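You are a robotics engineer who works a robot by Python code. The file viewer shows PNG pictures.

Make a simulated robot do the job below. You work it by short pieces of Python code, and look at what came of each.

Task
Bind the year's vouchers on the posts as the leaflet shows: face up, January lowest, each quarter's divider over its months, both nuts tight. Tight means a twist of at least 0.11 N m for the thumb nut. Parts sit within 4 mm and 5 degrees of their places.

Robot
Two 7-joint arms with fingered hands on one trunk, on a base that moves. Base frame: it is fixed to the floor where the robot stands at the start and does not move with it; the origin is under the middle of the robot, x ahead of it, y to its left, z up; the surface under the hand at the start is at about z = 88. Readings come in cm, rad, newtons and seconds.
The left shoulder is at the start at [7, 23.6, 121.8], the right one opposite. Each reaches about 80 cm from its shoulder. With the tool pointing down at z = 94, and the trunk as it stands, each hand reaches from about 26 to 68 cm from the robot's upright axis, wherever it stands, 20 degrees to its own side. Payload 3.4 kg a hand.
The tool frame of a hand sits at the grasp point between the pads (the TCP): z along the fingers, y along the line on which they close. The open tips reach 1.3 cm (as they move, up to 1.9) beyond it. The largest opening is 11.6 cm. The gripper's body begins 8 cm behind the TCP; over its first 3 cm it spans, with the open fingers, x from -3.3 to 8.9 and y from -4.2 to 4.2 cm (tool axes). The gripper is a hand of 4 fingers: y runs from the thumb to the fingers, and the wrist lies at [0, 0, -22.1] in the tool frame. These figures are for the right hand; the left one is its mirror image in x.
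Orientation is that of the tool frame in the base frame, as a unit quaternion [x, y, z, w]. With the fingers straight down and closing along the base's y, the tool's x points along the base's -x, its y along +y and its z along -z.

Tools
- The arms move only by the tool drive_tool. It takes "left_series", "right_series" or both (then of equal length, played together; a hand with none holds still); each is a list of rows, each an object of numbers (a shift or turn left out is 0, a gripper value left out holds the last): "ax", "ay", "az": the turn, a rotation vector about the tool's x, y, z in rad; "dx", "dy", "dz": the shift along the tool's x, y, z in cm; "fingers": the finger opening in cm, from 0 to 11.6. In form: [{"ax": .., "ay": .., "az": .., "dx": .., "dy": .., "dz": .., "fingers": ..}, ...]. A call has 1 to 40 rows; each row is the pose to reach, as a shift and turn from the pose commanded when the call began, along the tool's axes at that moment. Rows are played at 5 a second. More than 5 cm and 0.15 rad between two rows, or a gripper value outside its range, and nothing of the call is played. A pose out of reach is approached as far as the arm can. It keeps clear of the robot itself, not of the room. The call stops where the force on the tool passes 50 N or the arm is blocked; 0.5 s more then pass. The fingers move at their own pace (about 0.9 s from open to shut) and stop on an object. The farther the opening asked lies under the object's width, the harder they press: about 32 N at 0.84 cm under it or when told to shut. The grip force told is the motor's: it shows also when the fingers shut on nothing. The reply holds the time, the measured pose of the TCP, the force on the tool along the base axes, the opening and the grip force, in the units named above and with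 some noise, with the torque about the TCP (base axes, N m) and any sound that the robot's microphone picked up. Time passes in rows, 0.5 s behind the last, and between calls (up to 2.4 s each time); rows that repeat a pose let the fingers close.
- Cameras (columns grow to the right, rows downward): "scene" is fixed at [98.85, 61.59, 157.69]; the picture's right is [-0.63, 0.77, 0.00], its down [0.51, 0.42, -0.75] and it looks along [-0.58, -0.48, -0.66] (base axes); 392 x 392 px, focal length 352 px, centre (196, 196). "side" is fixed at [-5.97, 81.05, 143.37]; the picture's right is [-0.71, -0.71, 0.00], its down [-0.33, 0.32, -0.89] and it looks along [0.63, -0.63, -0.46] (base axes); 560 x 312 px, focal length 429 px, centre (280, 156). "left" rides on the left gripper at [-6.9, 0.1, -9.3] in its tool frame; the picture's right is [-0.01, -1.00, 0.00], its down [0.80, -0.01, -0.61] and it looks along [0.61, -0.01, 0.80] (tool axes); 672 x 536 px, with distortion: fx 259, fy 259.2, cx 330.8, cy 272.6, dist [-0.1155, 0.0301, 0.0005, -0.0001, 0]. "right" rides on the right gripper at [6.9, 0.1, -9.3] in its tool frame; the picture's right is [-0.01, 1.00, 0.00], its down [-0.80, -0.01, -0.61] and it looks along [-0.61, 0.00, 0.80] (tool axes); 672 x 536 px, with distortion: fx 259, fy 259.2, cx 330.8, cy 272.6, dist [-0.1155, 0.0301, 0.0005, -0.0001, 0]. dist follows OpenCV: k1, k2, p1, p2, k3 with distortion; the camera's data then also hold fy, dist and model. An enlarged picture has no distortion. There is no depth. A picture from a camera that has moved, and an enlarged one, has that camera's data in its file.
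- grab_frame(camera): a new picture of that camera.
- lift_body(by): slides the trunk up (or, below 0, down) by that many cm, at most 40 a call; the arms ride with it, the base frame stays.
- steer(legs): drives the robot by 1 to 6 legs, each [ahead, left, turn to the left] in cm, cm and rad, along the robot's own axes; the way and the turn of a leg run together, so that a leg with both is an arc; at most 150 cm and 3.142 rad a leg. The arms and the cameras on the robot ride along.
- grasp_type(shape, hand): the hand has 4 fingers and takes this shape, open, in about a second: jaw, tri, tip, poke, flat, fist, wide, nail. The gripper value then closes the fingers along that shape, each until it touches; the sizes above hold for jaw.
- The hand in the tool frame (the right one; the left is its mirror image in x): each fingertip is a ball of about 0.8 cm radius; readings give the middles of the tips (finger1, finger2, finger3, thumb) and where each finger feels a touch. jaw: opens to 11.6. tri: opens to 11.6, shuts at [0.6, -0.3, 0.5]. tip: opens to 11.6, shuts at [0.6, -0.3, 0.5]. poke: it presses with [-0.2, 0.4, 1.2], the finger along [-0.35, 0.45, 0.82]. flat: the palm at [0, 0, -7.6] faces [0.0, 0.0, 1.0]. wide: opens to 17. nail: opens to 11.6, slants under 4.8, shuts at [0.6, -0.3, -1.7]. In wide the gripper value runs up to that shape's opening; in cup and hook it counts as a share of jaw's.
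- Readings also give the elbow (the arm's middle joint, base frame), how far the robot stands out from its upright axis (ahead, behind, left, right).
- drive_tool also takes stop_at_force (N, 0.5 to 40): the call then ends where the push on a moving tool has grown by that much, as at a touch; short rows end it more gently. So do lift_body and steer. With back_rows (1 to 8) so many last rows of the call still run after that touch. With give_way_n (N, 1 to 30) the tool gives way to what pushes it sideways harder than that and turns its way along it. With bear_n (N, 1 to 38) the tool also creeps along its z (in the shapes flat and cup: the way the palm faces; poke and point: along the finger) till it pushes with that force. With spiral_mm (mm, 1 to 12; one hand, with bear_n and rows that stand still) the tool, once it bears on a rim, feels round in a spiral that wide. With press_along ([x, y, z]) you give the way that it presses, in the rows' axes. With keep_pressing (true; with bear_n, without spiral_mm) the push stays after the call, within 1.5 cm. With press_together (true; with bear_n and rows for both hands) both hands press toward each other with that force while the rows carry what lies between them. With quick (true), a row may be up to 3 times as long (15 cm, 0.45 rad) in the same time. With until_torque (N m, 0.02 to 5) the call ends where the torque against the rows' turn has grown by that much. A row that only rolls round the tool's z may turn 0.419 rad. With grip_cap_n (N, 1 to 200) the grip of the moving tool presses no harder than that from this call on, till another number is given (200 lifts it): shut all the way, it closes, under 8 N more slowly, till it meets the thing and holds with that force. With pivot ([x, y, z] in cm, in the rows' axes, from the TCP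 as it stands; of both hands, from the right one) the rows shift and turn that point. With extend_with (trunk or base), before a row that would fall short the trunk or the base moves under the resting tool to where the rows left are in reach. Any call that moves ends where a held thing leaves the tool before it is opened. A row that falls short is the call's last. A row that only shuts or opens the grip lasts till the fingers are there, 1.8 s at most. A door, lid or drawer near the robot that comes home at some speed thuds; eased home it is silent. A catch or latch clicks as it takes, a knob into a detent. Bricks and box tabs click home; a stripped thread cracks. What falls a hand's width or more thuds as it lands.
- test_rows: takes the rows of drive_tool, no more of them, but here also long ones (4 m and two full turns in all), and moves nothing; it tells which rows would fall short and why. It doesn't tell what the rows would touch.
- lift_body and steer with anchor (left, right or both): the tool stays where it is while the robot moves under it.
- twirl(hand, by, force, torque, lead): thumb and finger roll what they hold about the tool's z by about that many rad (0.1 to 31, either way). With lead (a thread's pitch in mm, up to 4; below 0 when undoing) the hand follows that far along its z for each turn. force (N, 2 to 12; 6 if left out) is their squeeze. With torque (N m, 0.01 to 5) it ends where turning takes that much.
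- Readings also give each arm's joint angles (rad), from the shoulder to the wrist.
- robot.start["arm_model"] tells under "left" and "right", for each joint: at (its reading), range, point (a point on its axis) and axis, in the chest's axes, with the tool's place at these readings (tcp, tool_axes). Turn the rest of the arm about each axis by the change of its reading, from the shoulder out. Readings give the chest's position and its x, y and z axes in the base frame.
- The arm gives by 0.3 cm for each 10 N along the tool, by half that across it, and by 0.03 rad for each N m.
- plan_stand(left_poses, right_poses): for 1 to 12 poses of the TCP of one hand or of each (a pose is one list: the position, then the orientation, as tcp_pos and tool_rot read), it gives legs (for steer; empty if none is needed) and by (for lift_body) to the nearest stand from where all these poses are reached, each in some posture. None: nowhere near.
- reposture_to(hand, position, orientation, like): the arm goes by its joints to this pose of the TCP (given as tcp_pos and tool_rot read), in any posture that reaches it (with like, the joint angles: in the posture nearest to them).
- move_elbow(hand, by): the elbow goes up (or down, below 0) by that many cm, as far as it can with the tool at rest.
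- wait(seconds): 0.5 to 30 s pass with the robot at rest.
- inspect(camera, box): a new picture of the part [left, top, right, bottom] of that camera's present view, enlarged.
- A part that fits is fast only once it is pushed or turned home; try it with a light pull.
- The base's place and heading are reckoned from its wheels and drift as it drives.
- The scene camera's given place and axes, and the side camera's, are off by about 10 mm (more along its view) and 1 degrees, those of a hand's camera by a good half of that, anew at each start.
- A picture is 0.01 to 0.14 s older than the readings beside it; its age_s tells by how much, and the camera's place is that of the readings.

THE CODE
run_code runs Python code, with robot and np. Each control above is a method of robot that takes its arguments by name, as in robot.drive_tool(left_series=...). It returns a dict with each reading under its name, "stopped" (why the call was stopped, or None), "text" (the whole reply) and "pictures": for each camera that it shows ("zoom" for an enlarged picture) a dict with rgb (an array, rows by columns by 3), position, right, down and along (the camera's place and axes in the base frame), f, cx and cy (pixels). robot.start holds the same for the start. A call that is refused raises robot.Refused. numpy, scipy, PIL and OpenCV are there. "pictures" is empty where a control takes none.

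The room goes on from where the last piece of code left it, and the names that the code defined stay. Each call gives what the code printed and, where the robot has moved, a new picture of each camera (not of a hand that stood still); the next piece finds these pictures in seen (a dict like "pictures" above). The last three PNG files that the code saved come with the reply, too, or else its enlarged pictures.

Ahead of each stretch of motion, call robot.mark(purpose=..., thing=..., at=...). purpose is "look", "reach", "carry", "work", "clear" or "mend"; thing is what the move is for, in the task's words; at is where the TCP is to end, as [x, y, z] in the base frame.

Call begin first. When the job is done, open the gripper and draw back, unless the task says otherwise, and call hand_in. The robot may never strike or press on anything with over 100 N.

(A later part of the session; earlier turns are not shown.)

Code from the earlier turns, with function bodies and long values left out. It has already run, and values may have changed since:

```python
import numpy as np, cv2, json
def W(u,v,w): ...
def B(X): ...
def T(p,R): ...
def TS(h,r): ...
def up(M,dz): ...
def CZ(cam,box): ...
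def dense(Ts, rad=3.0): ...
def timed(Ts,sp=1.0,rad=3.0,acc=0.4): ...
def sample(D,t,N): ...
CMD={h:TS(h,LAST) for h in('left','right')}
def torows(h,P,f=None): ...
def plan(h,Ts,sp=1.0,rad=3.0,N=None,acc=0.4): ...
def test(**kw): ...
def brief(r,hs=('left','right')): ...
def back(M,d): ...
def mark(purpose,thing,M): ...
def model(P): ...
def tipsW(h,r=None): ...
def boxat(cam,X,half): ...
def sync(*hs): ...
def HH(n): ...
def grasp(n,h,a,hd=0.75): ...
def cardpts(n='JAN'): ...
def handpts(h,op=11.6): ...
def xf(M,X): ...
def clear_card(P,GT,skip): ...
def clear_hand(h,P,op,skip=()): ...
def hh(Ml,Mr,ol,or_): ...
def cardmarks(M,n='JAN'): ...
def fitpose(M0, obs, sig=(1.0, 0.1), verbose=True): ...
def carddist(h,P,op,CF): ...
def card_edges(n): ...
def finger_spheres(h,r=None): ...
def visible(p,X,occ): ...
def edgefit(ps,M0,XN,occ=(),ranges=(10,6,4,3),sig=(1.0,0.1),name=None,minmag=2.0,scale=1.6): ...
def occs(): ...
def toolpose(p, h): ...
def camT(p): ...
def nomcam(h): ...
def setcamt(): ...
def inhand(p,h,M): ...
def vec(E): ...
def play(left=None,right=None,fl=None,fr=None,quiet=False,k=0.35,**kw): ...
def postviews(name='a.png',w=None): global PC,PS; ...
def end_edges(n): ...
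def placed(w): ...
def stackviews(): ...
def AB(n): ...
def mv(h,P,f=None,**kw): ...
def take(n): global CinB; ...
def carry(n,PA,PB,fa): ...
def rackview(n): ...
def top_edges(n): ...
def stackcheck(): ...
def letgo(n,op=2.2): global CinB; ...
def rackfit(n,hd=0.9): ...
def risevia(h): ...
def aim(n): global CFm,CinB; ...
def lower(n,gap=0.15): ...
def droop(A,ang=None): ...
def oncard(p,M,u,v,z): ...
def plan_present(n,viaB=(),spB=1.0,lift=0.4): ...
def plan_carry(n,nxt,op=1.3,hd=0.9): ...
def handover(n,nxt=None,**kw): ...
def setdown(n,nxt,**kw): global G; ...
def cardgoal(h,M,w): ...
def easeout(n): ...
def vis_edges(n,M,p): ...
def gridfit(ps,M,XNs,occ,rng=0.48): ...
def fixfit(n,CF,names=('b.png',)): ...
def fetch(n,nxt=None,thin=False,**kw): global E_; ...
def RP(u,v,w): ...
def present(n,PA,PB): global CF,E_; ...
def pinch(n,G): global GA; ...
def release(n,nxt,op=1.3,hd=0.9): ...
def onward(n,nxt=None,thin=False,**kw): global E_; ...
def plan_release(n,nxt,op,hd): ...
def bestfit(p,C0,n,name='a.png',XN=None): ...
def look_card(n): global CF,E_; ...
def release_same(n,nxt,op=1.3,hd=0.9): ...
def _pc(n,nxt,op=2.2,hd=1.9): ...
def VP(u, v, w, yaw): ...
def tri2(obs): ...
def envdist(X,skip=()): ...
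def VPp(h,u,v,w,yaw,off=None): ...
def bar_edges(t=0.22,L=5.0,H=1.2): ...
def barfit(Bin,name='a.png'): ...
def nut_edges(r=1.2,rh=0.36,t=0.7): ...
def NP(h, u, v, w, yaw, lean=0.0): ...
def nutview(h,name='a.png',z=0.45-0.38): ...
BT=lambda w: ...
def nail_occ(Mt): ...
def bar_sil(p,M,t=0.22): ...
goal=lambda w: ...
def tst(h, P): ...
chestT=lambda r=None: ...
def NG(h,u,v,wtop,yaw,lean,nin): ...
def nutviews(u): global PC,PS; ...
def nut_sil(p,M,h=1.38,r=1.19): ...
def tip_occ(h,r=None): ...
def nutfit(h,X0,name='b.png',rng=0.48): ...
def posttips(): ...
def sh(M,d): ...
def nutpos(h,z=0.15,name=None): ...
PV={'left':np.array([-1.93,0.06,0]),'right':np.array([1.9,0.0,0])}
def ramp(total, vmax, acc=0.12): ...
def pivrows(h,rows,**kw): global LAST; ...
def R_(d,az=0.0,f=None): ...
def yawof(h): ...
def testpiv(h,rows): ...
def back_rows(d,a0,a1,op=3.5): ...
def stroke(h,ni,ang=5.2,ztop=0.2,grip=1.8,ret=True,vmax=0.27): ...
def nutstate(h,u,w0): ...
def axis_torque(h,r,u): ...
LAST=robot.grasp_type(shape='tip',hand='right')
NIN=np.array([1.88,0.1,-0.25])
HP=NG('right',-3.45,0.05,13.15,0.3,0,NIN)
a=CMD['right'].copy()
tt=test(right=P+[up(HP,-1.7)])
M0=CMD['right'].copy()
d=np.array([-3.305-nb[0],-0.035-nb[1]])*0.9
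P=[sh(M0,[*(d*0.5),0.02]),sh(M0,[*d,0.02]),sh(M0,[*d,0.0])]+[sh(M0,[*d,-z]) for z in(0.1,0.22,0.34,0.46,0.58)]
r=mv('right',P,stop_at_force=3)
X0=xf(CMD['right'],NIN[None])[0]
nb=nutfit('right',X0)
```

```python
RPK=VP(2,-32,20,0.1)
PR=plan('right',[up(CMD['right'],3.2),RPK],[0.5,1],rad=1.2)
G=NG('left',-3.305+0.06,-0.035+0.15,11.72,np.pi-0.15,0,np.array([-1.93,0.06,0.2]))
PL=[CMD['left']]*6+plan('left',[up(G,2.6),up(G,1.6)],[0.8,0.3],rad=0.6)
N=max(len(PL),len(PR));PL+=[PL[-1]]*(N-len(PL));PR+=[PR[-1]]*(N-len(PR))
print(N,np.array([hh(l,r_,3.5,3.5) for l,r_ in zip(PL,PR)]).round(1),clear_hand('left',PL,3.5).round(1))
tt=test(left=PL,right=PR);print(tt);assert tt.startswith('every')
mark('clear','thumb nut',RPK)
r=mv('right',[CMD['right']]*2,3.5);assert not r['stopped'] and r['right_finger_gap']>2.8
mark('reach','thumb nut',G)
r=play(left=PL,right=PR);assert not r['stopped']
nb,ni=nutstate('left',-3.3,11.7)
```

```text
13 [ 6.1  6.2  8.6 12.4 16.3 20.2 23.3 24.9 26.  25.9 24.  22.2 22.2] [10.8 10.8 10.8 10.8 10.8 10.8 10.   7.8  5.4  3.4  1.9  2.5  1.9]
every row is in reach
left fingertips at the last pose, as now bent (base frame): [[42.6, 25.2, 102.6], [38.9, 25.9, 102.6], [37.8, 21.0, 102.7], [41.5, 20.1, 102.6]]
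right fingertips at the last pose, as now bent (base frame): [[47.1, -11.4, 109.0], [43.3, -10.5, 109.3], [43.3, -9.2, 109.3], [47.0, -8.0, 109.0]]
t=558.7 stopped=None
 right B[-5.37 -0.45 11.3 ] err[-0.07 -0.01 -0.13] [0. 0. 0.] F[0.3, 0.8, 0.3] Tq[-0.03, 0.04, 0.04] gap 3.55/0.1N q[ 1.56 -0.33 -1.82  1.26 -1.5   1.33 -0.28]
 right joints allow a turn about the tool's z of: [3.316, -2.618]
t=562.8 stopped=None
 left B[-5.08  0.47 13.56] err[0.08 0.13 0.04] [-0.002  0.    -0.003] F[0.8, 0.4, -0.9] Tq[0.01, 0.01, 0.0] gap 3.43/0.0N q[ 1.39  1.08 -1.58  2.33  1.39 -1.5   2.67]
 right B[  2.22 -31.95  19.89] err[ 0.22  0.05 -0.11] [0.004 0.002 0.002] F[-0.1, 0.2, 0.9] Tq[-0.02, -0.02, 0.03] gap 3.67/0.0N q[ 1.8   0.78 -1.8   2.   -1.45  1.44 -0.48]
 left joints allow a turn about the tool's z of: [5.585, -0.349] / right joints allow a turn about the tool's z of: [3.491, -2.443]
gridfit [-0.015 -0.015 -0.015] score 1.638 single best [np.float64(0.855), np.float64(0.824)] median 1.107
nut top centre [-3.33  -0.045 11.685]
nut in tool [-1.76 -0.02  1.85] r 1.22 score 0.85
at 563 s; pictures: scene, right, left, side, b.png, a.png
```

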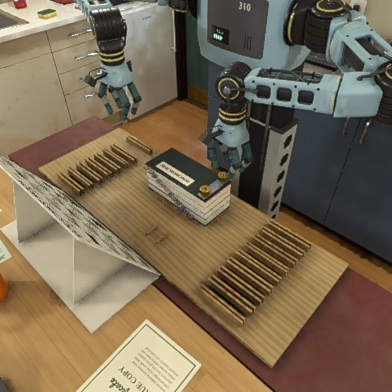

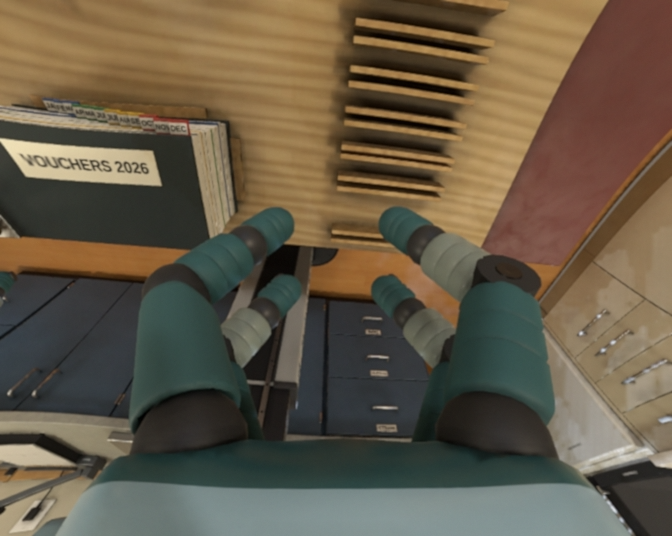

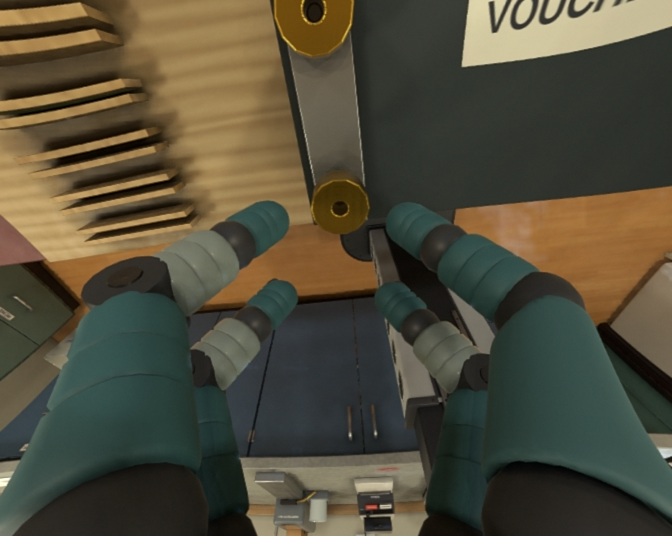

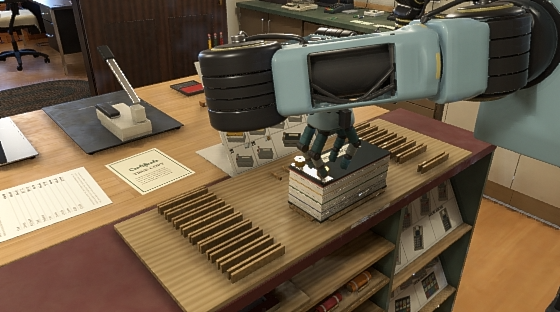

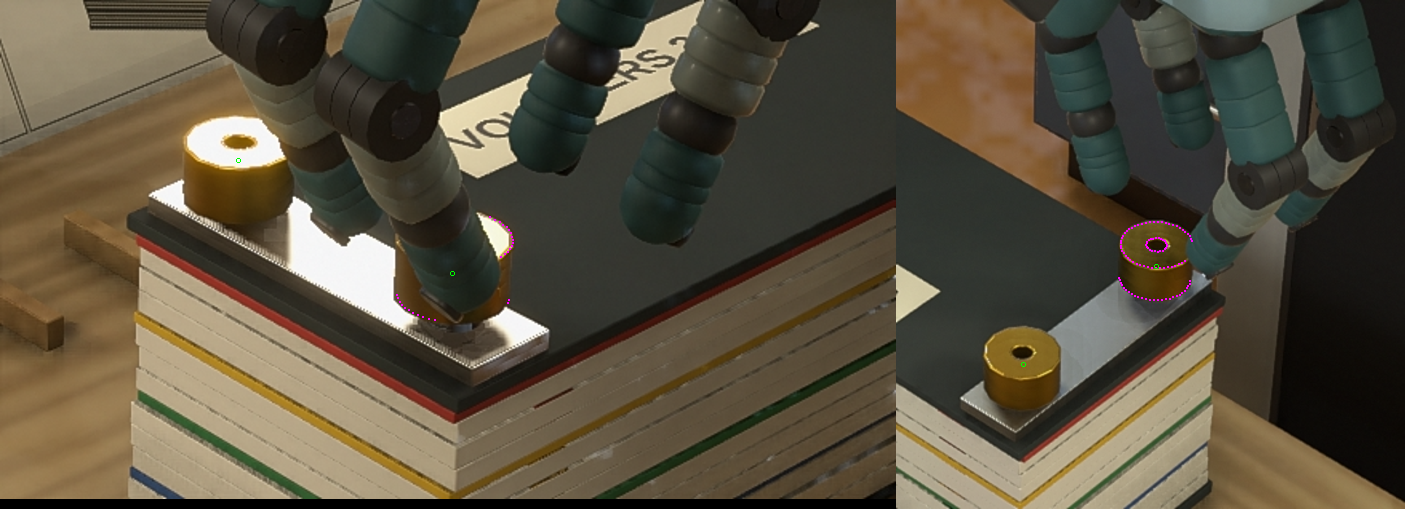

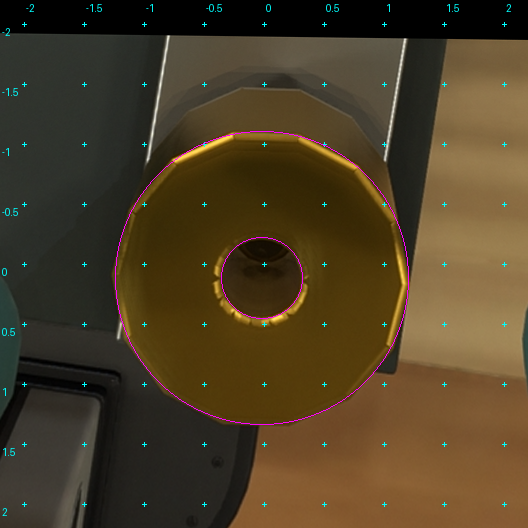

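```python
import inspect
def stroke2(h,ni,ang=5.2,ztop=0.2,grip=1.8,ret=True,vmax=0.27,pre=False,lift=1.3,**kw):
    if pre: d=np.r_[(ni[:2]-PV[h][:2])*0.8,ni[2]-ztop+0.03]
    else: d=np.r_[np.clip((ni[:2]-PV[h][:2])*0.7,-0.3,0.3),np.clip(ni[2]-ztop+0.03,-0.2,0.3)]
    if pre:
        rows=[R_(d*np.array([1,1,0.35])),R_(d*np.array([1,1,0.75])),R_(d)]
        r=pivrows(h,rows,stop_at_force=6);assert not r['stopped'];d=np.zeros(3)
    rows=[R_(d,f=grip),R_(d)]+[R_(d,a) for a in ramp(ang,vmax,0.14)]
    if ret:
        A=ramp(-ang,0.44,0.2);rows+=[R_(d,ang,3.5)]
        ss=lambda x:(lambda y:y*y*(3-2*y))(np.clip(x,0,1))
        for i,a in enumerate(A):
            z=-lift*min(ss(-a/1.2),ss((ang+a)/1.6))
            rows.append(R_(d+[0,0,0.08*(i+1)/len(A)+z],ang+a))
    tt=testpiv(h,rows);print(len(rows),tt);assert tt.startswith('every')
    r=pivrows(h,rows,quick=True,**kw);assert not r['stopped'];return r
# check first without motion
d=np.array([0.13,-0.06,1.68]);rows=[R_(d,a) for a in ramp(5.2,0.27,0.14)]
print(testpiv('left',rows))
print(LAST['text'])
```

```text
every row is in reach
t: 562.8
left_tcp_pos: [40.15, 23.14, 103.05]
left_tool_rot: [0.109, 0.994, -0.001, 0.0]
left_ft_force: [0.8, 0.4, -0.9]
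left_wrist_torque: [0.01, 0.01, 0.0]
left_finger_gap: 3.43
left_finger_force: 0.0
left_shape: tip
left_fingertips: [[-1.96, 2.61, 0.54], [1.89, 2.5, 0.47], [1.91, -2.59, 0.44], [-1.91, -2.66, 0.53]]
left_joint angles: [1.386, 1.08, -1.583, 2.325, 1.386, -1.501, 2.672]
left_elbow: [29.53, 51.95, 127.75]
right_tcp_pos: [45.31, -9.69, 109.38]
right_tool_rot: [1.0, 0.018, -0.001, -0.002]
right_ft_force: [-0.1, 0.2, 0.9]
right_wrist_torque: [-0.02, -0.02, 0.03]
right_finger_gap: 3.67
right_finger_force: 0.0
right_shape: tip
right_fingertips: [[1.91, 2.6, 0.52], [-1.96, 2.57, 0.38], [-1.92, -2.54, 0.47], [1.89, -2.62, 0.38]]
right_joint angles: [1.801, 0.78, -1.796, 2.002, -1.447, 1.443, -0.482]
right_elbow: [29.57, -35.72, 135.32]
left joints allow a turn about the tool's z of: [5.585, -0.349]
right joints allow a turn about the tool's z of: [3.491, -2.443]
trunk travel left (down, up): [-81.7, 12.3]
robot x, y, heading: [4.64, 6.86, -0.069]
stands out: [51.6, 26.3, 52.5, 47.5]
chest position: [4.74, 6.91, 130.89]
chest axes: [[0.9977, -0.0678, -0.0025], [0.0678, 0.9977, -0.0003], [0.0025, 0.0001, 1.0]]
at 563 s; pictures: scene, side
```

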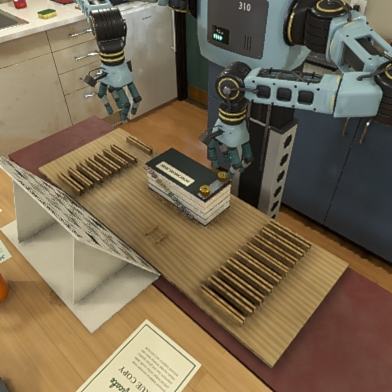

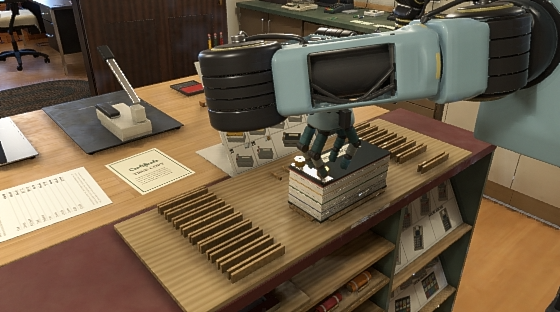

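```python
M=CMD['left']@T([0.13,-0.06,1.7],np.eye(3))
mark('work','thumb nut',M)
r=stroke2('left',ni,pre=True,grip_cap_n=200)
nb,ni=nutstate('left',-3.3,11.6);print(nb,ni)
```

```text
t=564.0 stopped=None
 left B[-5.16  0.37 11.89] err[0.07 0.01 0.02] [-0.001  0.    -0.001] F[0.2, 0.5, 0.8] Tq[0.05, -0.01, -0.01] gap 3.43/0.1N q[ 1.35  1.07 -1.61  2.31  1.34 -1.47  2.67]
 left joints allow a turn about the tool's z of: [5.585, -0.349]
38 every row is in reach
t=573.4 stopped=None
 left B[-5.17  0.37 11.87] err[0.04 0.01 0.05] [0.001 0.001 0.004] F[0.6, -0.1, -0.2] Tq[0.0, -0.06, -0.04] gap 3.39/0.0N q[ 1.37  1.07 -1.64  2.31  1.34 -1.46  2.68]
 left joints allow a turn about the tool's z of: [5.585, -0.349]
gridfit [0.03  0.    0.045] score 1.67 single best [np.float64(0.855), np.float64(0.821)] median 1.054
nut top centre [-3.285 -0.03  11.645]
nut in tool [-1.81 -0.05  0.17] r 1.24 score 0.84
[-3.285 -0.03  11.645] [-1.813 -0.05   0.17 ]
at 573 s; pictures: scene, left, side, b.png, a.png
```

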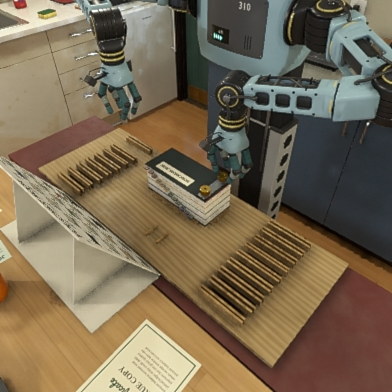

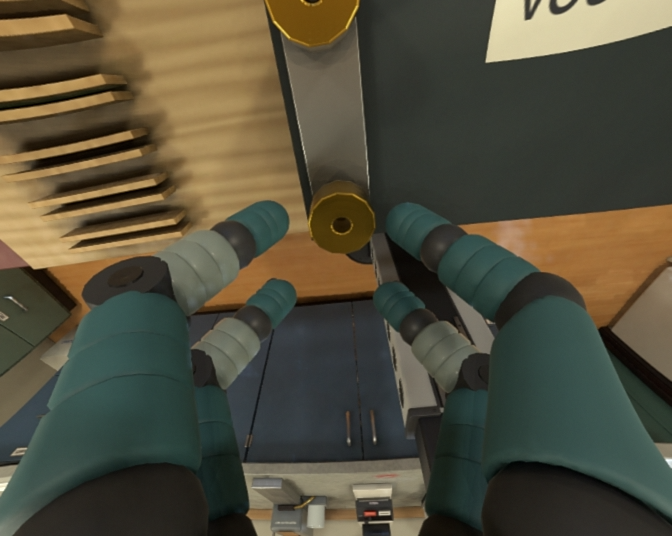

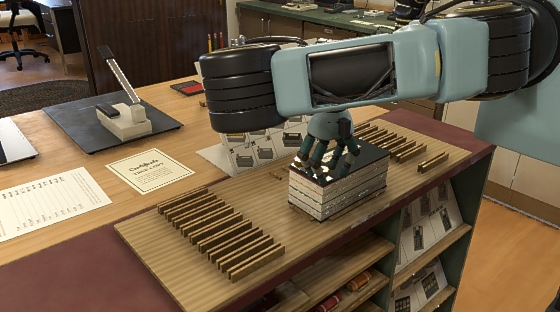

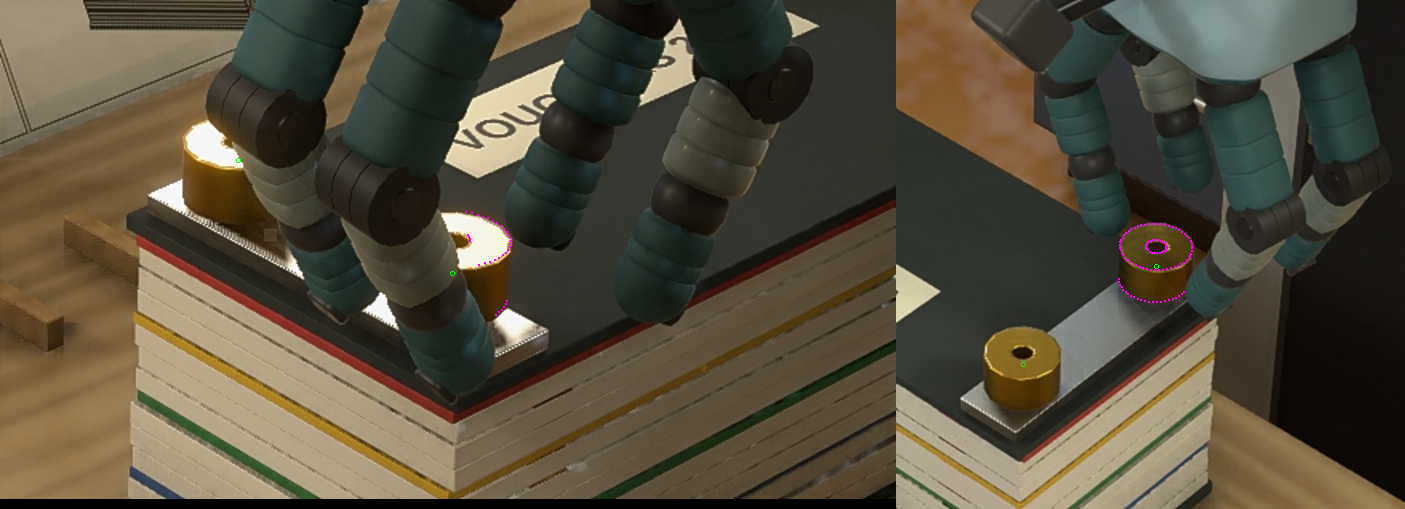

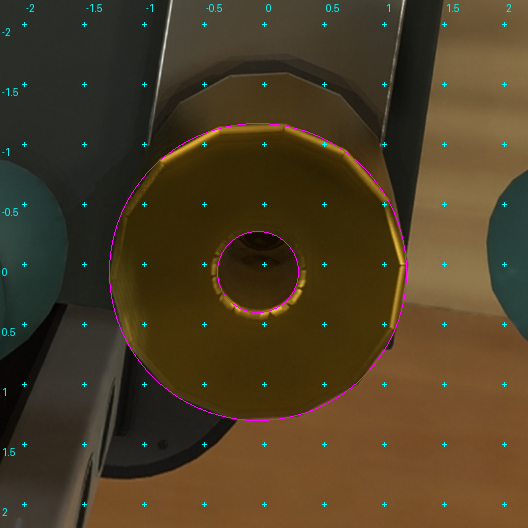

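```python
for k in range(2):
    mark('work','thumb nut',up(CMD['left'],-0.08))
    r=stroke2('left',ni)
    nb,ni=nutstate('left',-3.3,nb[2]-0.08);print(nb,ni)
```

```text
38 every row is in reach
t=582.2 stopped=None
 left B[-5.29  0.2  11.86] err[ 0.01 -0.06  0.08] [ 0.003 -0.001 -0.002] F[0.6, -0.3, 1.2] Tq[0.0, -0.03, -0.01] gap 3.50/0.1N q[ 1.39  1.07 -1.66  2.31  1.34 -1.46  2.68]
 left joints allow a turn about the tool's z of: [5.585, -0.349]
gridfit [0.015 0.03  0.   ] score 1.635 single best [np.float64(0.855), np.float64(0.785)] median 1.054
nut top centre [-3.3    0.    11.565]
nut in tool [-1.91  0.13  0.21] r 1.24 score 0.84
[-3.3    0.    11.565] [-1.913  0.133  0.213]
38 every row is in reach
t=591.6 stopped=None
 left B[-5.3   0.43 11.72] err[0.   0.07 0.04] [-0.001  0.001  0.002] F[-0.7, -0.5, -1.1] Tq[-0.03, 0.0, -0.02] gap 3.60/0.1N q[ 1.41  1.07 -1.7   2.31  1.33 -1.43  2.69]
 left joints allow a turn about the tool's z of: [5.585, -0.349]
gridfit [ 0.015 -0.015 -0.015] score 1.637 single best [np.float64(0.855), np.float64(0.783)] median 1.069
nut top centre [-3.3   -0.045 11.47 ]
nut in tool [-1.93  0.02  0.21] r 1.24 score 0.85
[-3.3   -0.045 11.47 ] [-1.93   0.017  0.207]
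at 592 s; pictures: scene, side, b.png, a.png
```

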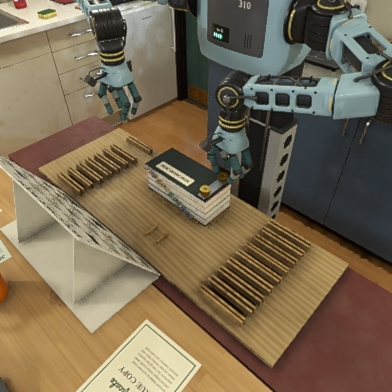

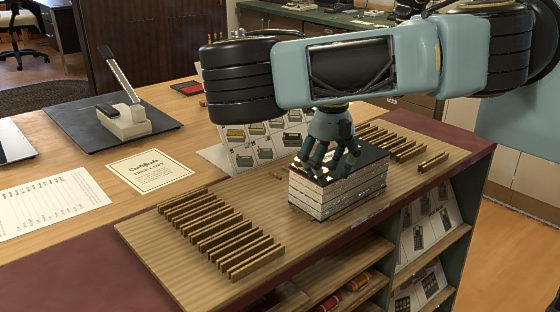

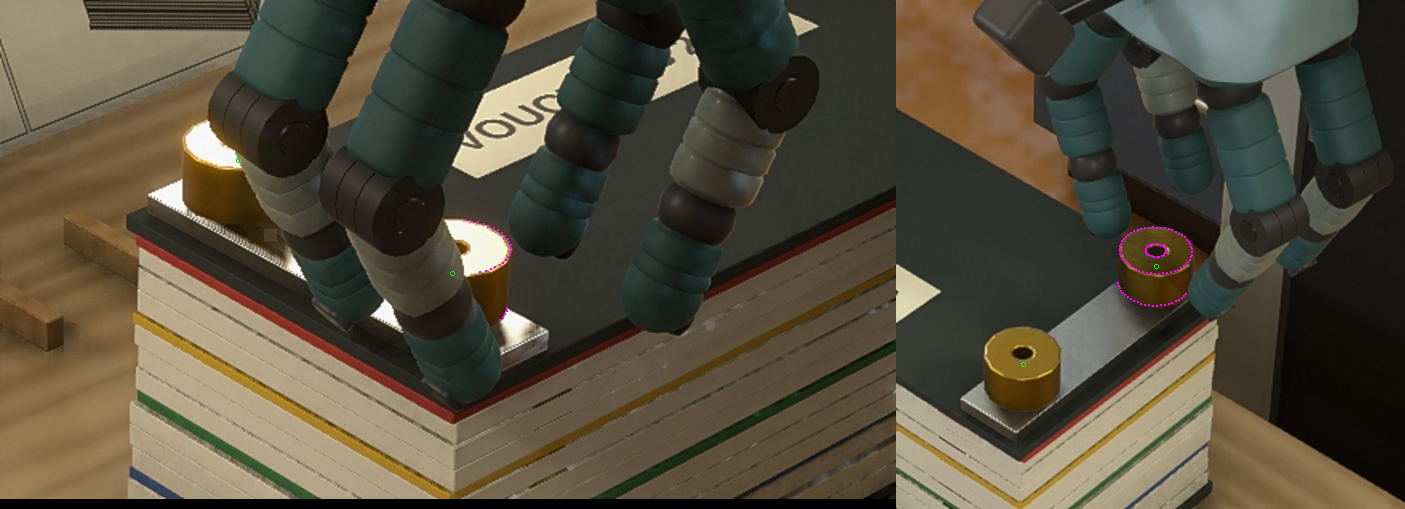

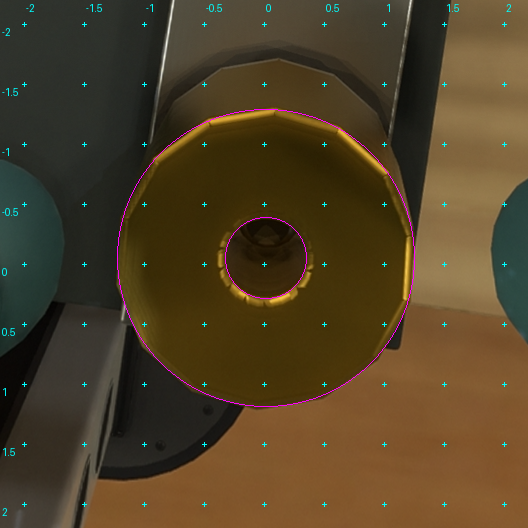

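```python
for k in range(2):
    mark('work','thumb nut',up(CMD['left'],-0.08))
    r=stroke2('left',ni)
    nb,ni=nutstate('left',-3.3,nb[2]-0.08);print(nb,ni)
    if nb[2]<11.33: break
```

```text
38 every row is in reach
t=601.1 stopped=None
 left B[-5.23  0.49 11.5 ] err[ 0.05  0.11 -0.04] [-0.003 -0.002 -0.002] F[1.0, -0.6, -0.6] Tq[0.0, 0.02, 0.0] gap 3.55/0.1N q[ 1.41  1.07 -1.7   2.31  1.33 -1.42  2.68]
 left joints allow a turn about the tool's z of: [5.585, -0.349]
gridfit [ 0.015 -0.015  0.   ] score 1.638 single best [np.float64(0.855), np.float64(0.783)] median 1.035
nut top centre [-3.3   -0.045 11.39 ]
nut in tool [-1.93  0.05  0.15] r 1.24 score 0.84
[-3.3   -0.045 11.39 ] [-1.93   0.05   0.148]
38 every row is in reach
t=610.5 stopped=None
 left B[-5.26  0.31 11.52] err[ 0.01 -0.04  0.02] [ 0.002 -0.001 -0.   ] F[0.6, 0.4, 0.5] Tq[0.0, 0.03, -0.01] gap 3.37/0.0N q[ 1.44  1.06 -1.74  2.31  1.33 -1.4   2.7 ]
 left joints allow a turn about the tool's z of: [5.585, -0.349]
gridfit [0. 0. 0.] score 1.626 single best [np.float64(0.855), np.float64(0.771)] median 1.053
nut top centre [-3.315 -0.03  11.31 ]
nut in tool [-1.96  0.1   0.18] r 1.24 score 0.84
[-3.315 -0.03  11.31 ] [-1.963  0.1    0.183]
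at 611 s; pictures: scene, side, b.png, a.png
```

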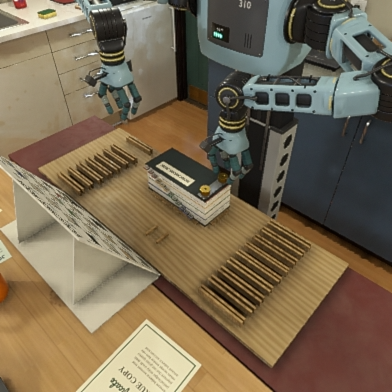

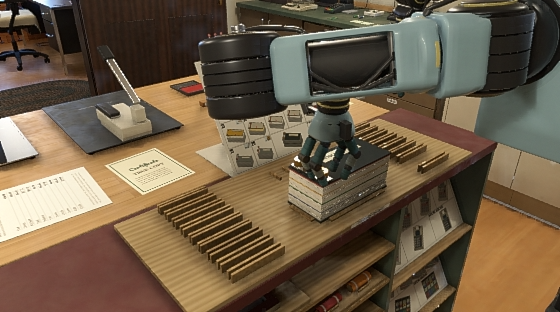

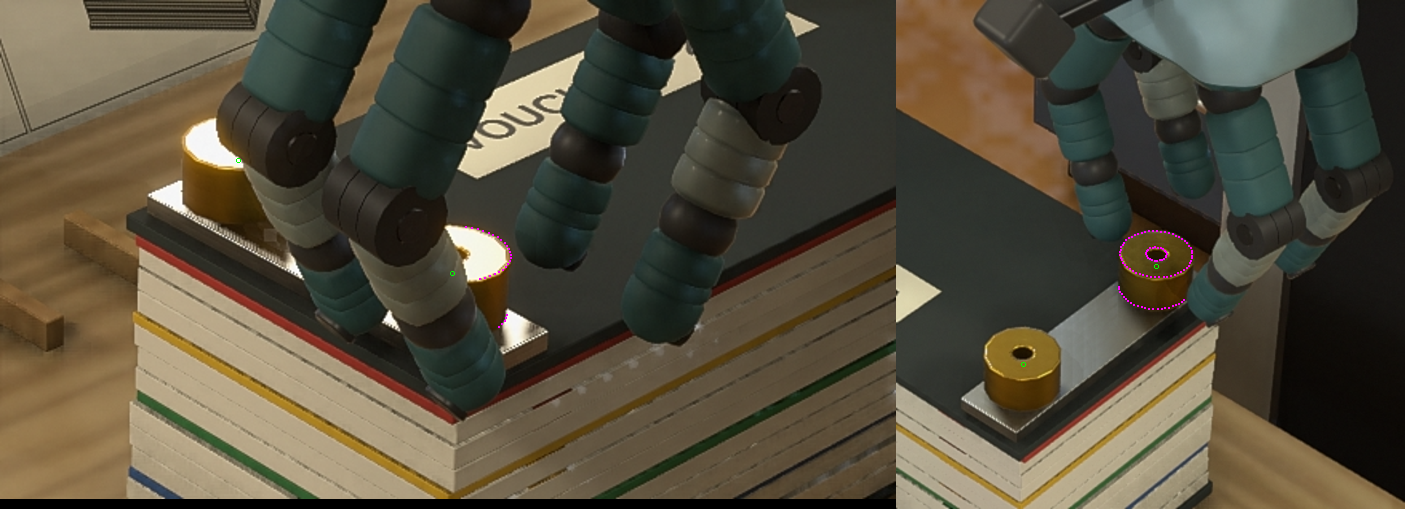

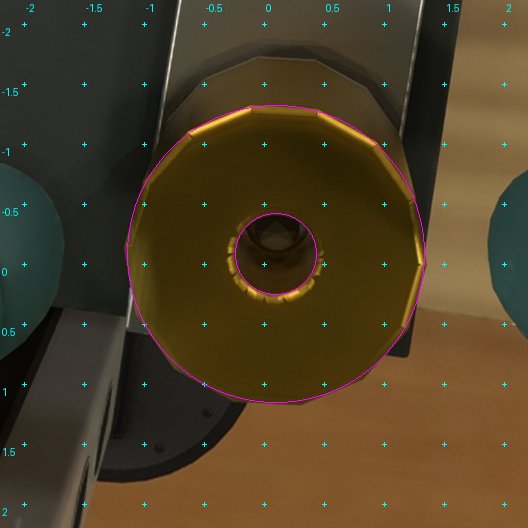

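```python
d=np.r_[(ni[:2]-PV['left'][:2])*0.7,0.1]
mark('work','thumb nut',up(CMD['left'],-0.1))
r=pivrows('left',[R_(d,f=0),R_(d),R_(d),R_(d)],grip_cap_n=14)
print(r['text'][:600])
assert not r['stopped']
y0=r['left_joint angles'][6]
rows=[R_([0,0,0.08*a/5.2],a) for a in np.arange(1,41)*0.12]
print(testpiv('left',rows))
r=pivrows('left',rows,until_torque=0.18)
print(r['text'][:900]);print('turned',r['left_joint angles'][6]-y0,'axis torque',axis_torque('left',r,-3.3))
```

```text
t=611.9 stopped=None
 left B[-5.32  0.37 11.26] err[-0.05 -0.01 -0.09] [ 0.001 -0.001 -0.001] F[0.2, 0.0, 1.1] Tq[-0.04, 0.03, 0.01] gap 1.49/0.1N q[ 1.44  1.06 -1.75  2.31  1.32 -1.4   2.69]
 left_touch: [[-1.83, 1.16, 0.51], -, -, [-1.88, -1.21, 0.52]] / left joints allow a turn about the tool's z of: [5.585, -0.349]
t: 611.9
left_tcp_pos: [39.9, 23.05, 100.75]
left_tool_rot: [0.109, 0.994, 0.001, 0.001]
left_ft_force: [0.2, 0.0, 1.1]
left_mean force: [-0.08, 0.01, 0.35]
left_wrist_torque: [-0.04, 0.03, 0.01]
left_finger_gap: 1.49
left_finger_force: 0.1
left_shape: tip
left_fingertips: [[-1.87, 1.96, 0.47], [1.9, 1.09, 0.4], [1.97, -0.93, 0.52], [-1.83, -1.93, 0.5]]
left_touch: [[-1.83, 1.16, 0.51], -, -, [-1.88, -1.21, 0.52]]
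left_joint angles: [1.442, 1.061, -1.747, 2.307, 1.325, -1.403, 2.693]
left_elbow: [30.27, 51.0, 128.75]
right_tcp_pos: [45.28, -9.67, 109.44]
right_tool_rot: [1.0, 0.018, -0.001, -0
every row is in reach
t=616.5 stopped=stopped in row 14 (left hand): the torque grew by the amount asked; the commanded pose is now the measured one
 left B[-3.06  2.55 11.17] err[0. 0. 0.] [0. 0. 0.] F[-0.5, 8.0, 1.0] Tq[0.03, 0.01, 0.0] gap 1.27/14.0N q[ 1.57  1.09 -1.83  2.24  1.4  -1.37  1.06]
 left_touch: [[-2.16, 1.08, 0.48], -, -, [-2.06, -1.16, 0.4]] / left joints allow a turn about the tool's z of: [4.014, -1.92] / stopped in row 14 (left hand): the torque grew by the amount asked; the commanded pose is now the measured one
t: 616.5
left_tcp_pos: [42.3, 25.08, 100.66]
left_tool_rot: [0.764, 0.645, -0.001, -0.003]
left_ft_force: [-0.5, 8.0, 1.0]
left_wrist_torque: [0.03, 0.01, 0.0]
left_finger_gap: 1.27
left_finger_force: 14.0
left_shape: tip
left_fingertips: [[-1.97, 1.64, 0.36], [1.83, 0.64, 0.32], [1.89, -0.4, 0.38], [-1.88, -1.58, 0.38]]
left_touch: [[-2.16, 1.08, 0.48], -, -, [-2.06, -1.16, 0.4]]
left_joint angles: [1.566, 1.091, -1.834, 2.238, 1.401, -1.368, 1.065]
left_elbow: [29.73, 51.87, 129.44]
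right_tcp_pos: [45.33, -9.39, 109.45]
right_tool_rot: [1.0, 0.018, -0.001, -0.002]
right_ft_force: [-0.2, 0.6, 0.2]
right_wrist_torque: [-0.01, 0.0, 0.02]
right_finger_gap: 3.67
right_finger_force: 0.0
right_shape: tip
right_fingertips: [[1.91, 2.6, 0.52], [-1.96, 2.57, 0.38], [-1.92, -2.54, 0.47], [1.89, -2.62, 0.38]]
right_joint angles: [1.805, 0.784, -1.792, 2.004, -1.442, 1.447, -0.482]
right_elbow: [29
turned -1.6280000000000001 axis torque 0.030728255100622062
at 616 s; pictures: scene, left, side
```

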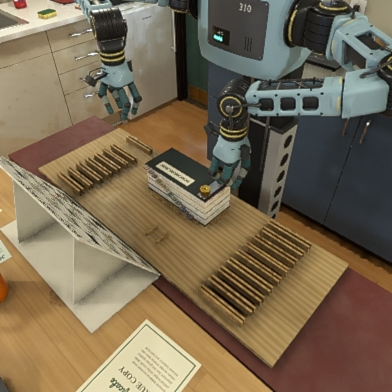

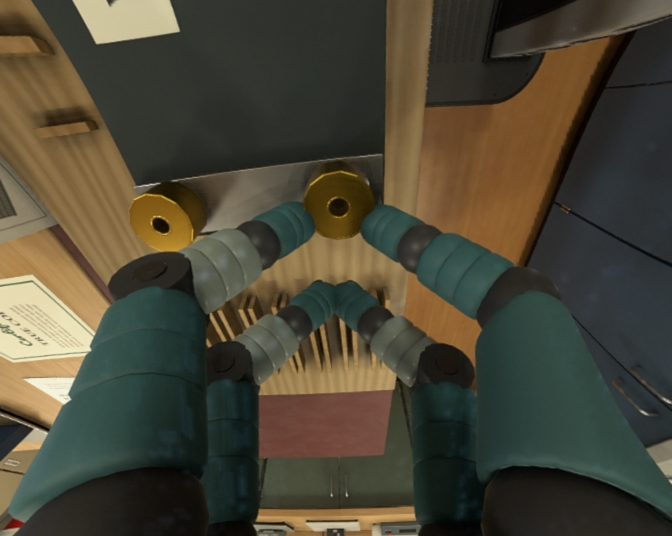

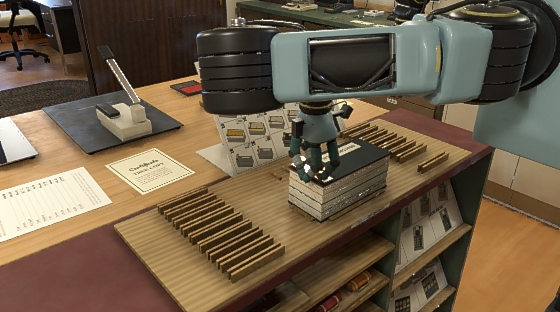

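```python
print(r['text'][900:])
nb,ni=nutstate('left',-3.3,11.28);print(nb,ni)
M=TS('left',r);print(np.linalg.inv(M)@np.r_[W(*nb),1])
```

```text
.13, -36.2, 134.86]
left joints allow a turn about the tool's z of: [4.014, -1.92]
trunk travel left (down, up): [-81.2, 12.8]
robot x, y, heading: [4.65, 6.87, -0.069]
stands out: [51.6, 26.3, 53.4, 47.3]
chest position: [4.86, 7.11, 130.59]
chest axes: [[0.9977, -0.0677, -0.0025], [0.0677, 0.9977, -0.0017], [0.0026, 0.0015, 1.0]]
stopped in row 14 (left hand): the torque grew by the amount asked; the commanded pose is now the measured one
gridfit [-0.225  0.21   0.105] score 1.674 single best [np.float64(0.855), np.float64(0.855)] median 1.195
nut top centre [-3.54   0.18  11.385]
nut in tool [-2.68  0.1  -0.22] r 1.22 score 0.75
[-3.54   0.18  11.385] [-2.68   0.1   -0.217]
[-2.404 -0.233 -0.221  1.   ]
at 616 s; pictures: b.png, a.png
```

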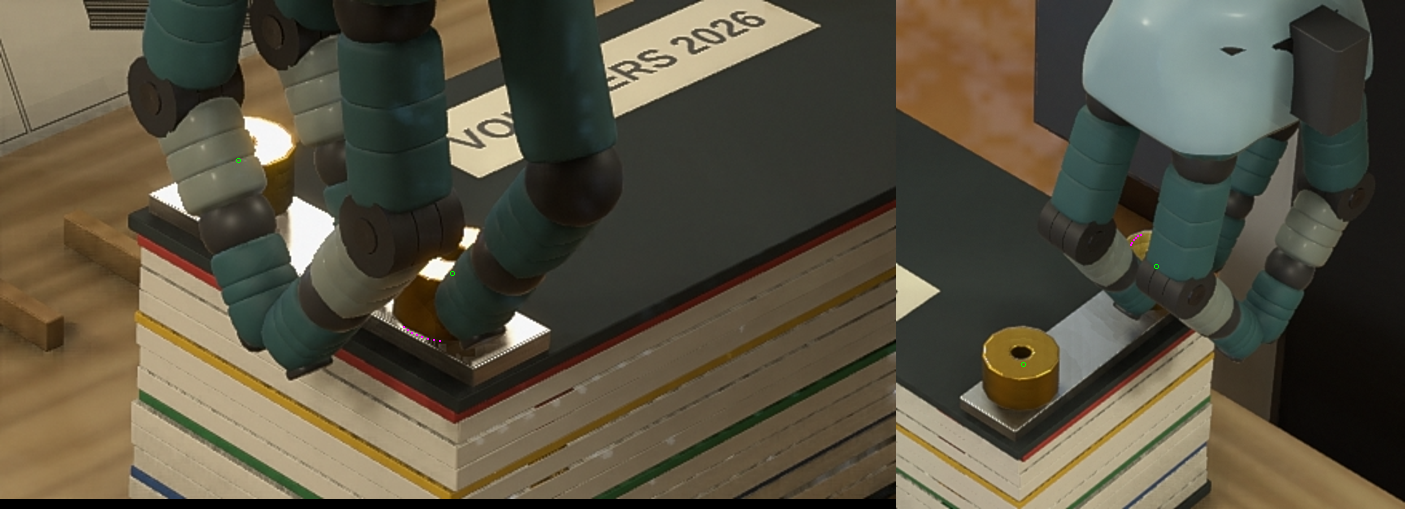

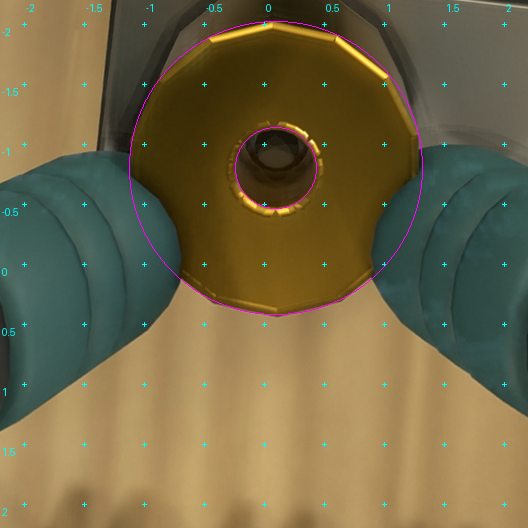

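```python
d=np.array([-0.4,0.0,-0.2])
mark('mend','thumb nut',CMD['left']@T(d,np.eye(3)))
r=pivrows('left',[R_(d*0,f=3.2),R_(d)])
nb,ni=nutstate('left',-3.3,11.28);print(nb,ni)
print(r['text'][-400:])
```

```text
t=619.6 stopped=None
 left B[-3.13  1.82 11.52] err[-0.01 -0.21  0.1 ] [-0.002  0.002  0.   ] F[0.3, -0.4, -0.1] Tq[-0.01, 0.01, -0.01] gap 3.44/0.0N q[ 1.56  1.07 -1.83  2.24  1.41 -1.37  1.08]
 left joints allow a turn about the tool's z of: [4.014, -1.92]
code75:23: RuntimeWarning: Mean of empty slice.
  c=Xw.mean(0);J=np.array([(proj(p,c+0.01*RB[:,k])[0]-proj(p,c)[0])/0.01 for k in range(3)]).T
numpy/_core/_methods.py:136: RuntimeWarning: invalid value encountered in divide
  ret = um.true_divide(
code75:24: RuntimeWarning: invalid value encountered in divide
  G_.append((sc/len(uv),J))
gridfit [-0.21   0.225  0.18 ] score 0.855 single best [np.float64(0.855), np.float64(nan)] median 0.408
nut top centre [-3.525  0.195 11.46 ]
nut in tool [-1.96  0.07 -0.04] r 1.2 score 0.85
[-3.525  0.195 11.46 ] [-1.963  0.067 -0.04 ]
[1.805, 0.782, -1.792, 2.004, -1.442, 1.449, -0.482]
right_elbow: [29.42, -35.61, 134.98]
left joints allow a turn about the tool's z of: [4.014, -1.92]
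trunk travel left (down, up): [-81.2, 12.8]
robot x, y, heading: [4.64, 6.86, -0.069]
stands out: [51.6, 26.3, 52.9, 47.5]
chest position: [4.72, 6.94, 130.58]
chest axes: [[0.9977, -0.0677, -0.0026], [0.0677, 0.9977, -0.0001], [0.0026, 0.0, 1.0]]
at 620 s; pictures: scene, left, side, b.png, a.png
```

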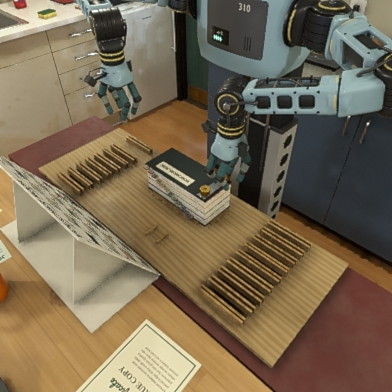

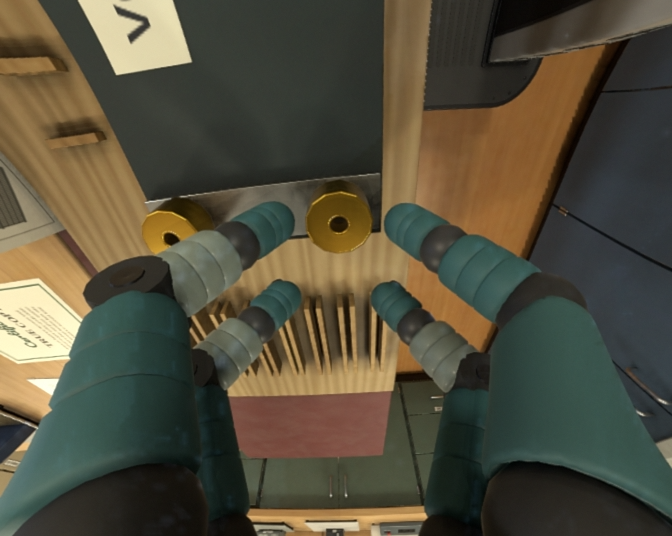

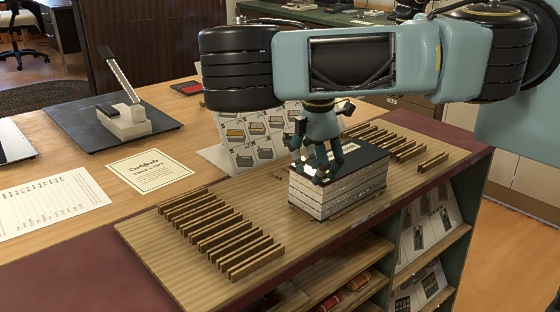

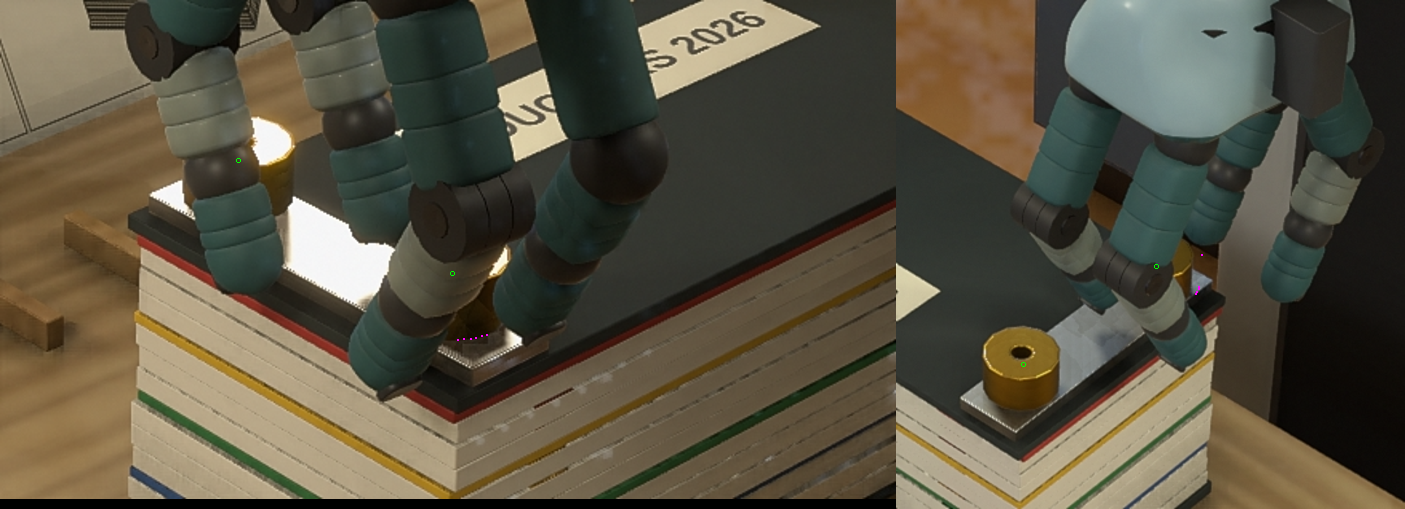

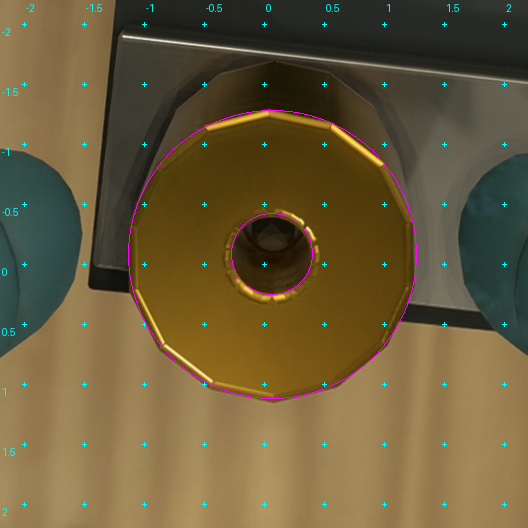

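```python
zt=B(TS('left',r)[:3,3])[2]-11.28
ni=nutpos('left',zt,'a.png');print(ni)
d=np.r_[(ni[:2]-PV['left'][:2])*0.8,0.03]
mark('work','thumb nut',CMD['left']@T(d,np.eye(3)))
y0=r['left_joint angles'][6]
rows=[R_(d,f=1.8),R_(d)]+[R_(d+[0,0,0.08*a/5.2],a) for a in ramp(3.7,0.148,0.07)]
print(len(rows),testpiv('left',rows))
r=pivrows('left',rows,until_torque=0.1,grip_cap_n=200)
print(r['text'][:500]);print('turned',r['left_joint angles'][6]-y0,'axis torque',axis_torque('left',r,-3.3))
```

```text
nut in tool [-1.81  0.05  0.24] r 1.24 score 0.85
[-1.813  0.05   0.238]
29 every row is in reach
t=621.8 stopped=stopped in row 6 (left hand): the torque grew by the amount asked; the commanded pose is now the measured one
 left B[-2.89  1.92 11.6 ] err[0. 0. 0.] [0. 0. 0.] F[1.2, -1.1, 1.2] Tq[-0.03, -0.01, 0.16] gap 1.87/9.5N q[ 1.55  1.07 -1.81  2.22  1.41 -1.38  0.9 ]
 left_touch: [[-1.85, 1.31, 0.43], -, -, [-1.89, -1.13, 0.44]] / left joints allow a turn about the tool's z of: [3.84, -2.094] / stopped in row 6 (left hand): the torque grew by the amount asked; the commanded pose is now the measured one
t: 621.8
left_tcp_pos: [42.43, 24.44, 101.09]
left_tool_rot: [0.815, 0.579, -0.003, -0.004]
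left_ft_force: [1.2, -1.1, 1.2]
left_wrist_torque: [-0.03, -0.01, 0.16]
left_finger_gap: 1.87
left_finger_force: 9.5
left_shape: tip
left_fingertips: [[-1.91, 1.75, 0.39], [1.92, 0.71, 0.12], [1.91, -0.61, 0.09], [-1.93, -1.7, 0.39]]
left_touch: [[-1.85, 1.31, 0.43], -, -, [-1.89, -1.13, 0.44]]
left_joint angles: [1.552, 1.07, -1.81, 2.225, 1.414, -1.379, 0.904]
left_elbow: [30.07, 51.27, 130.02]
right_tc
turned -0.18000000000000005 axis torque 0.13152876909346858
at 622 s; pictures: scene, left, side, a.png
```

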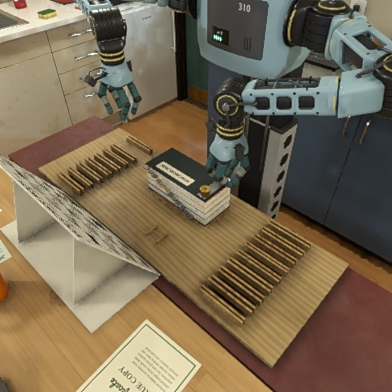

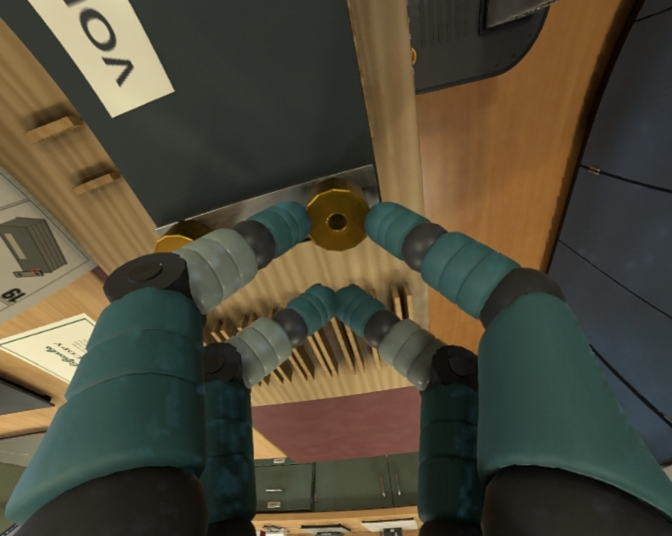

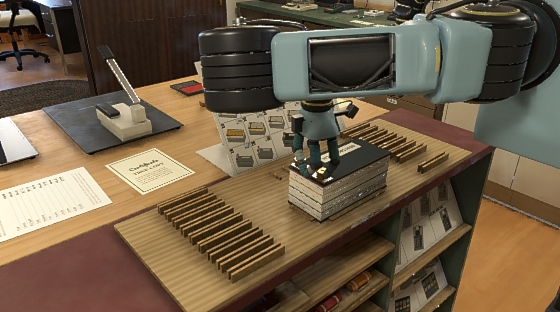

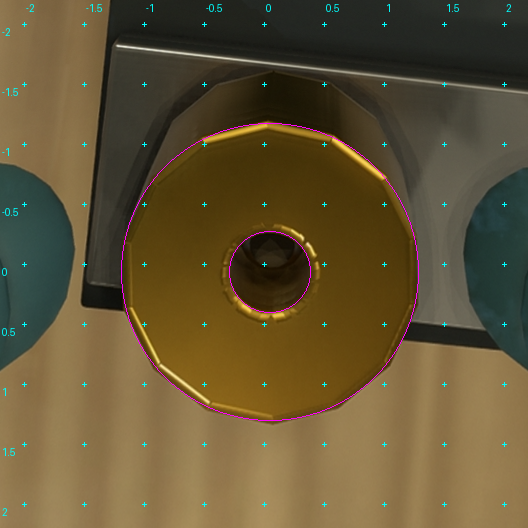

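```python
mark('work','thumb nut',CMD['left'])
y0=r['left_joint angles'][6]
z=np.array([0,0,0.08])
rows=[R_(z,f=0),R_(z),R_(z)]+[R_(z,a) for a in np.arange(1,11)*0.04]
r=pivrows('left',rows,until_torque=0.08,grip_cap_n=14)
print(r['text'][:500]);print('turned',r['left_joint angles'][6]-y0,'axis torque',axis_torque('left',r,-3.3))
```

```text
t=623.6 stopped=stopped in row 7 (left hand): the torque grew by the amount asked; the commanded pose is now the measured one
 left B[-2.71  1.78 11.4 ] err[0. 0. 0.] [0. 0. 0.] F[-1.1, 0.3, 1.7] Tq[-0.03, 0.04, 0.18] gap 1.90/14.0N q[ 1.54  1.06 -1.8   2.21  1.42 -1.38  0.83]
 left_touch: [[-1.9, 1.24, 0.31], -, -, [-1.77, -1.2, 0.45]] / left joints allow a turn about the tool's z of: [3.84, -2.094] / stopped in row 7 (left hand): the torque grew by the amount asked; the commanded pose is now the measured one
t: 623.6
left_tcp_pos: [42.6, 24.29, 100.89]
left_tool_rot: [0.833, 0.553, -0.006, -0.005]
left_ft_force: [-1.1, 0.3, 1.7]
left_wrist_torque: [-0.03, 0.04, 0.18]
left_finger_gap: 1.9
left_finger_force: 14.0
left_shape: tip
left_fingertips: [[-1.91, 1.69, 0.37], [1.92, 0.71, 0.12], [1.89, -0.56, 0.06], [-1.93, -1.7, 0.39]]
left_touch: [[-1.9, 1.24, 0.31], -, -, [-1.77, -1.2, 0.45]]
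left_joint angles: [1.545, 1.065, -1.801, 2.213, 1.421, -1.382, 0.833]
left_elbow: [30.18, 51.7, 129.28]
right_tcp_p
turned -0.07100000000000006 axis torque 0.20190294567990885
at 624 s; pictures: scene, left, side
```

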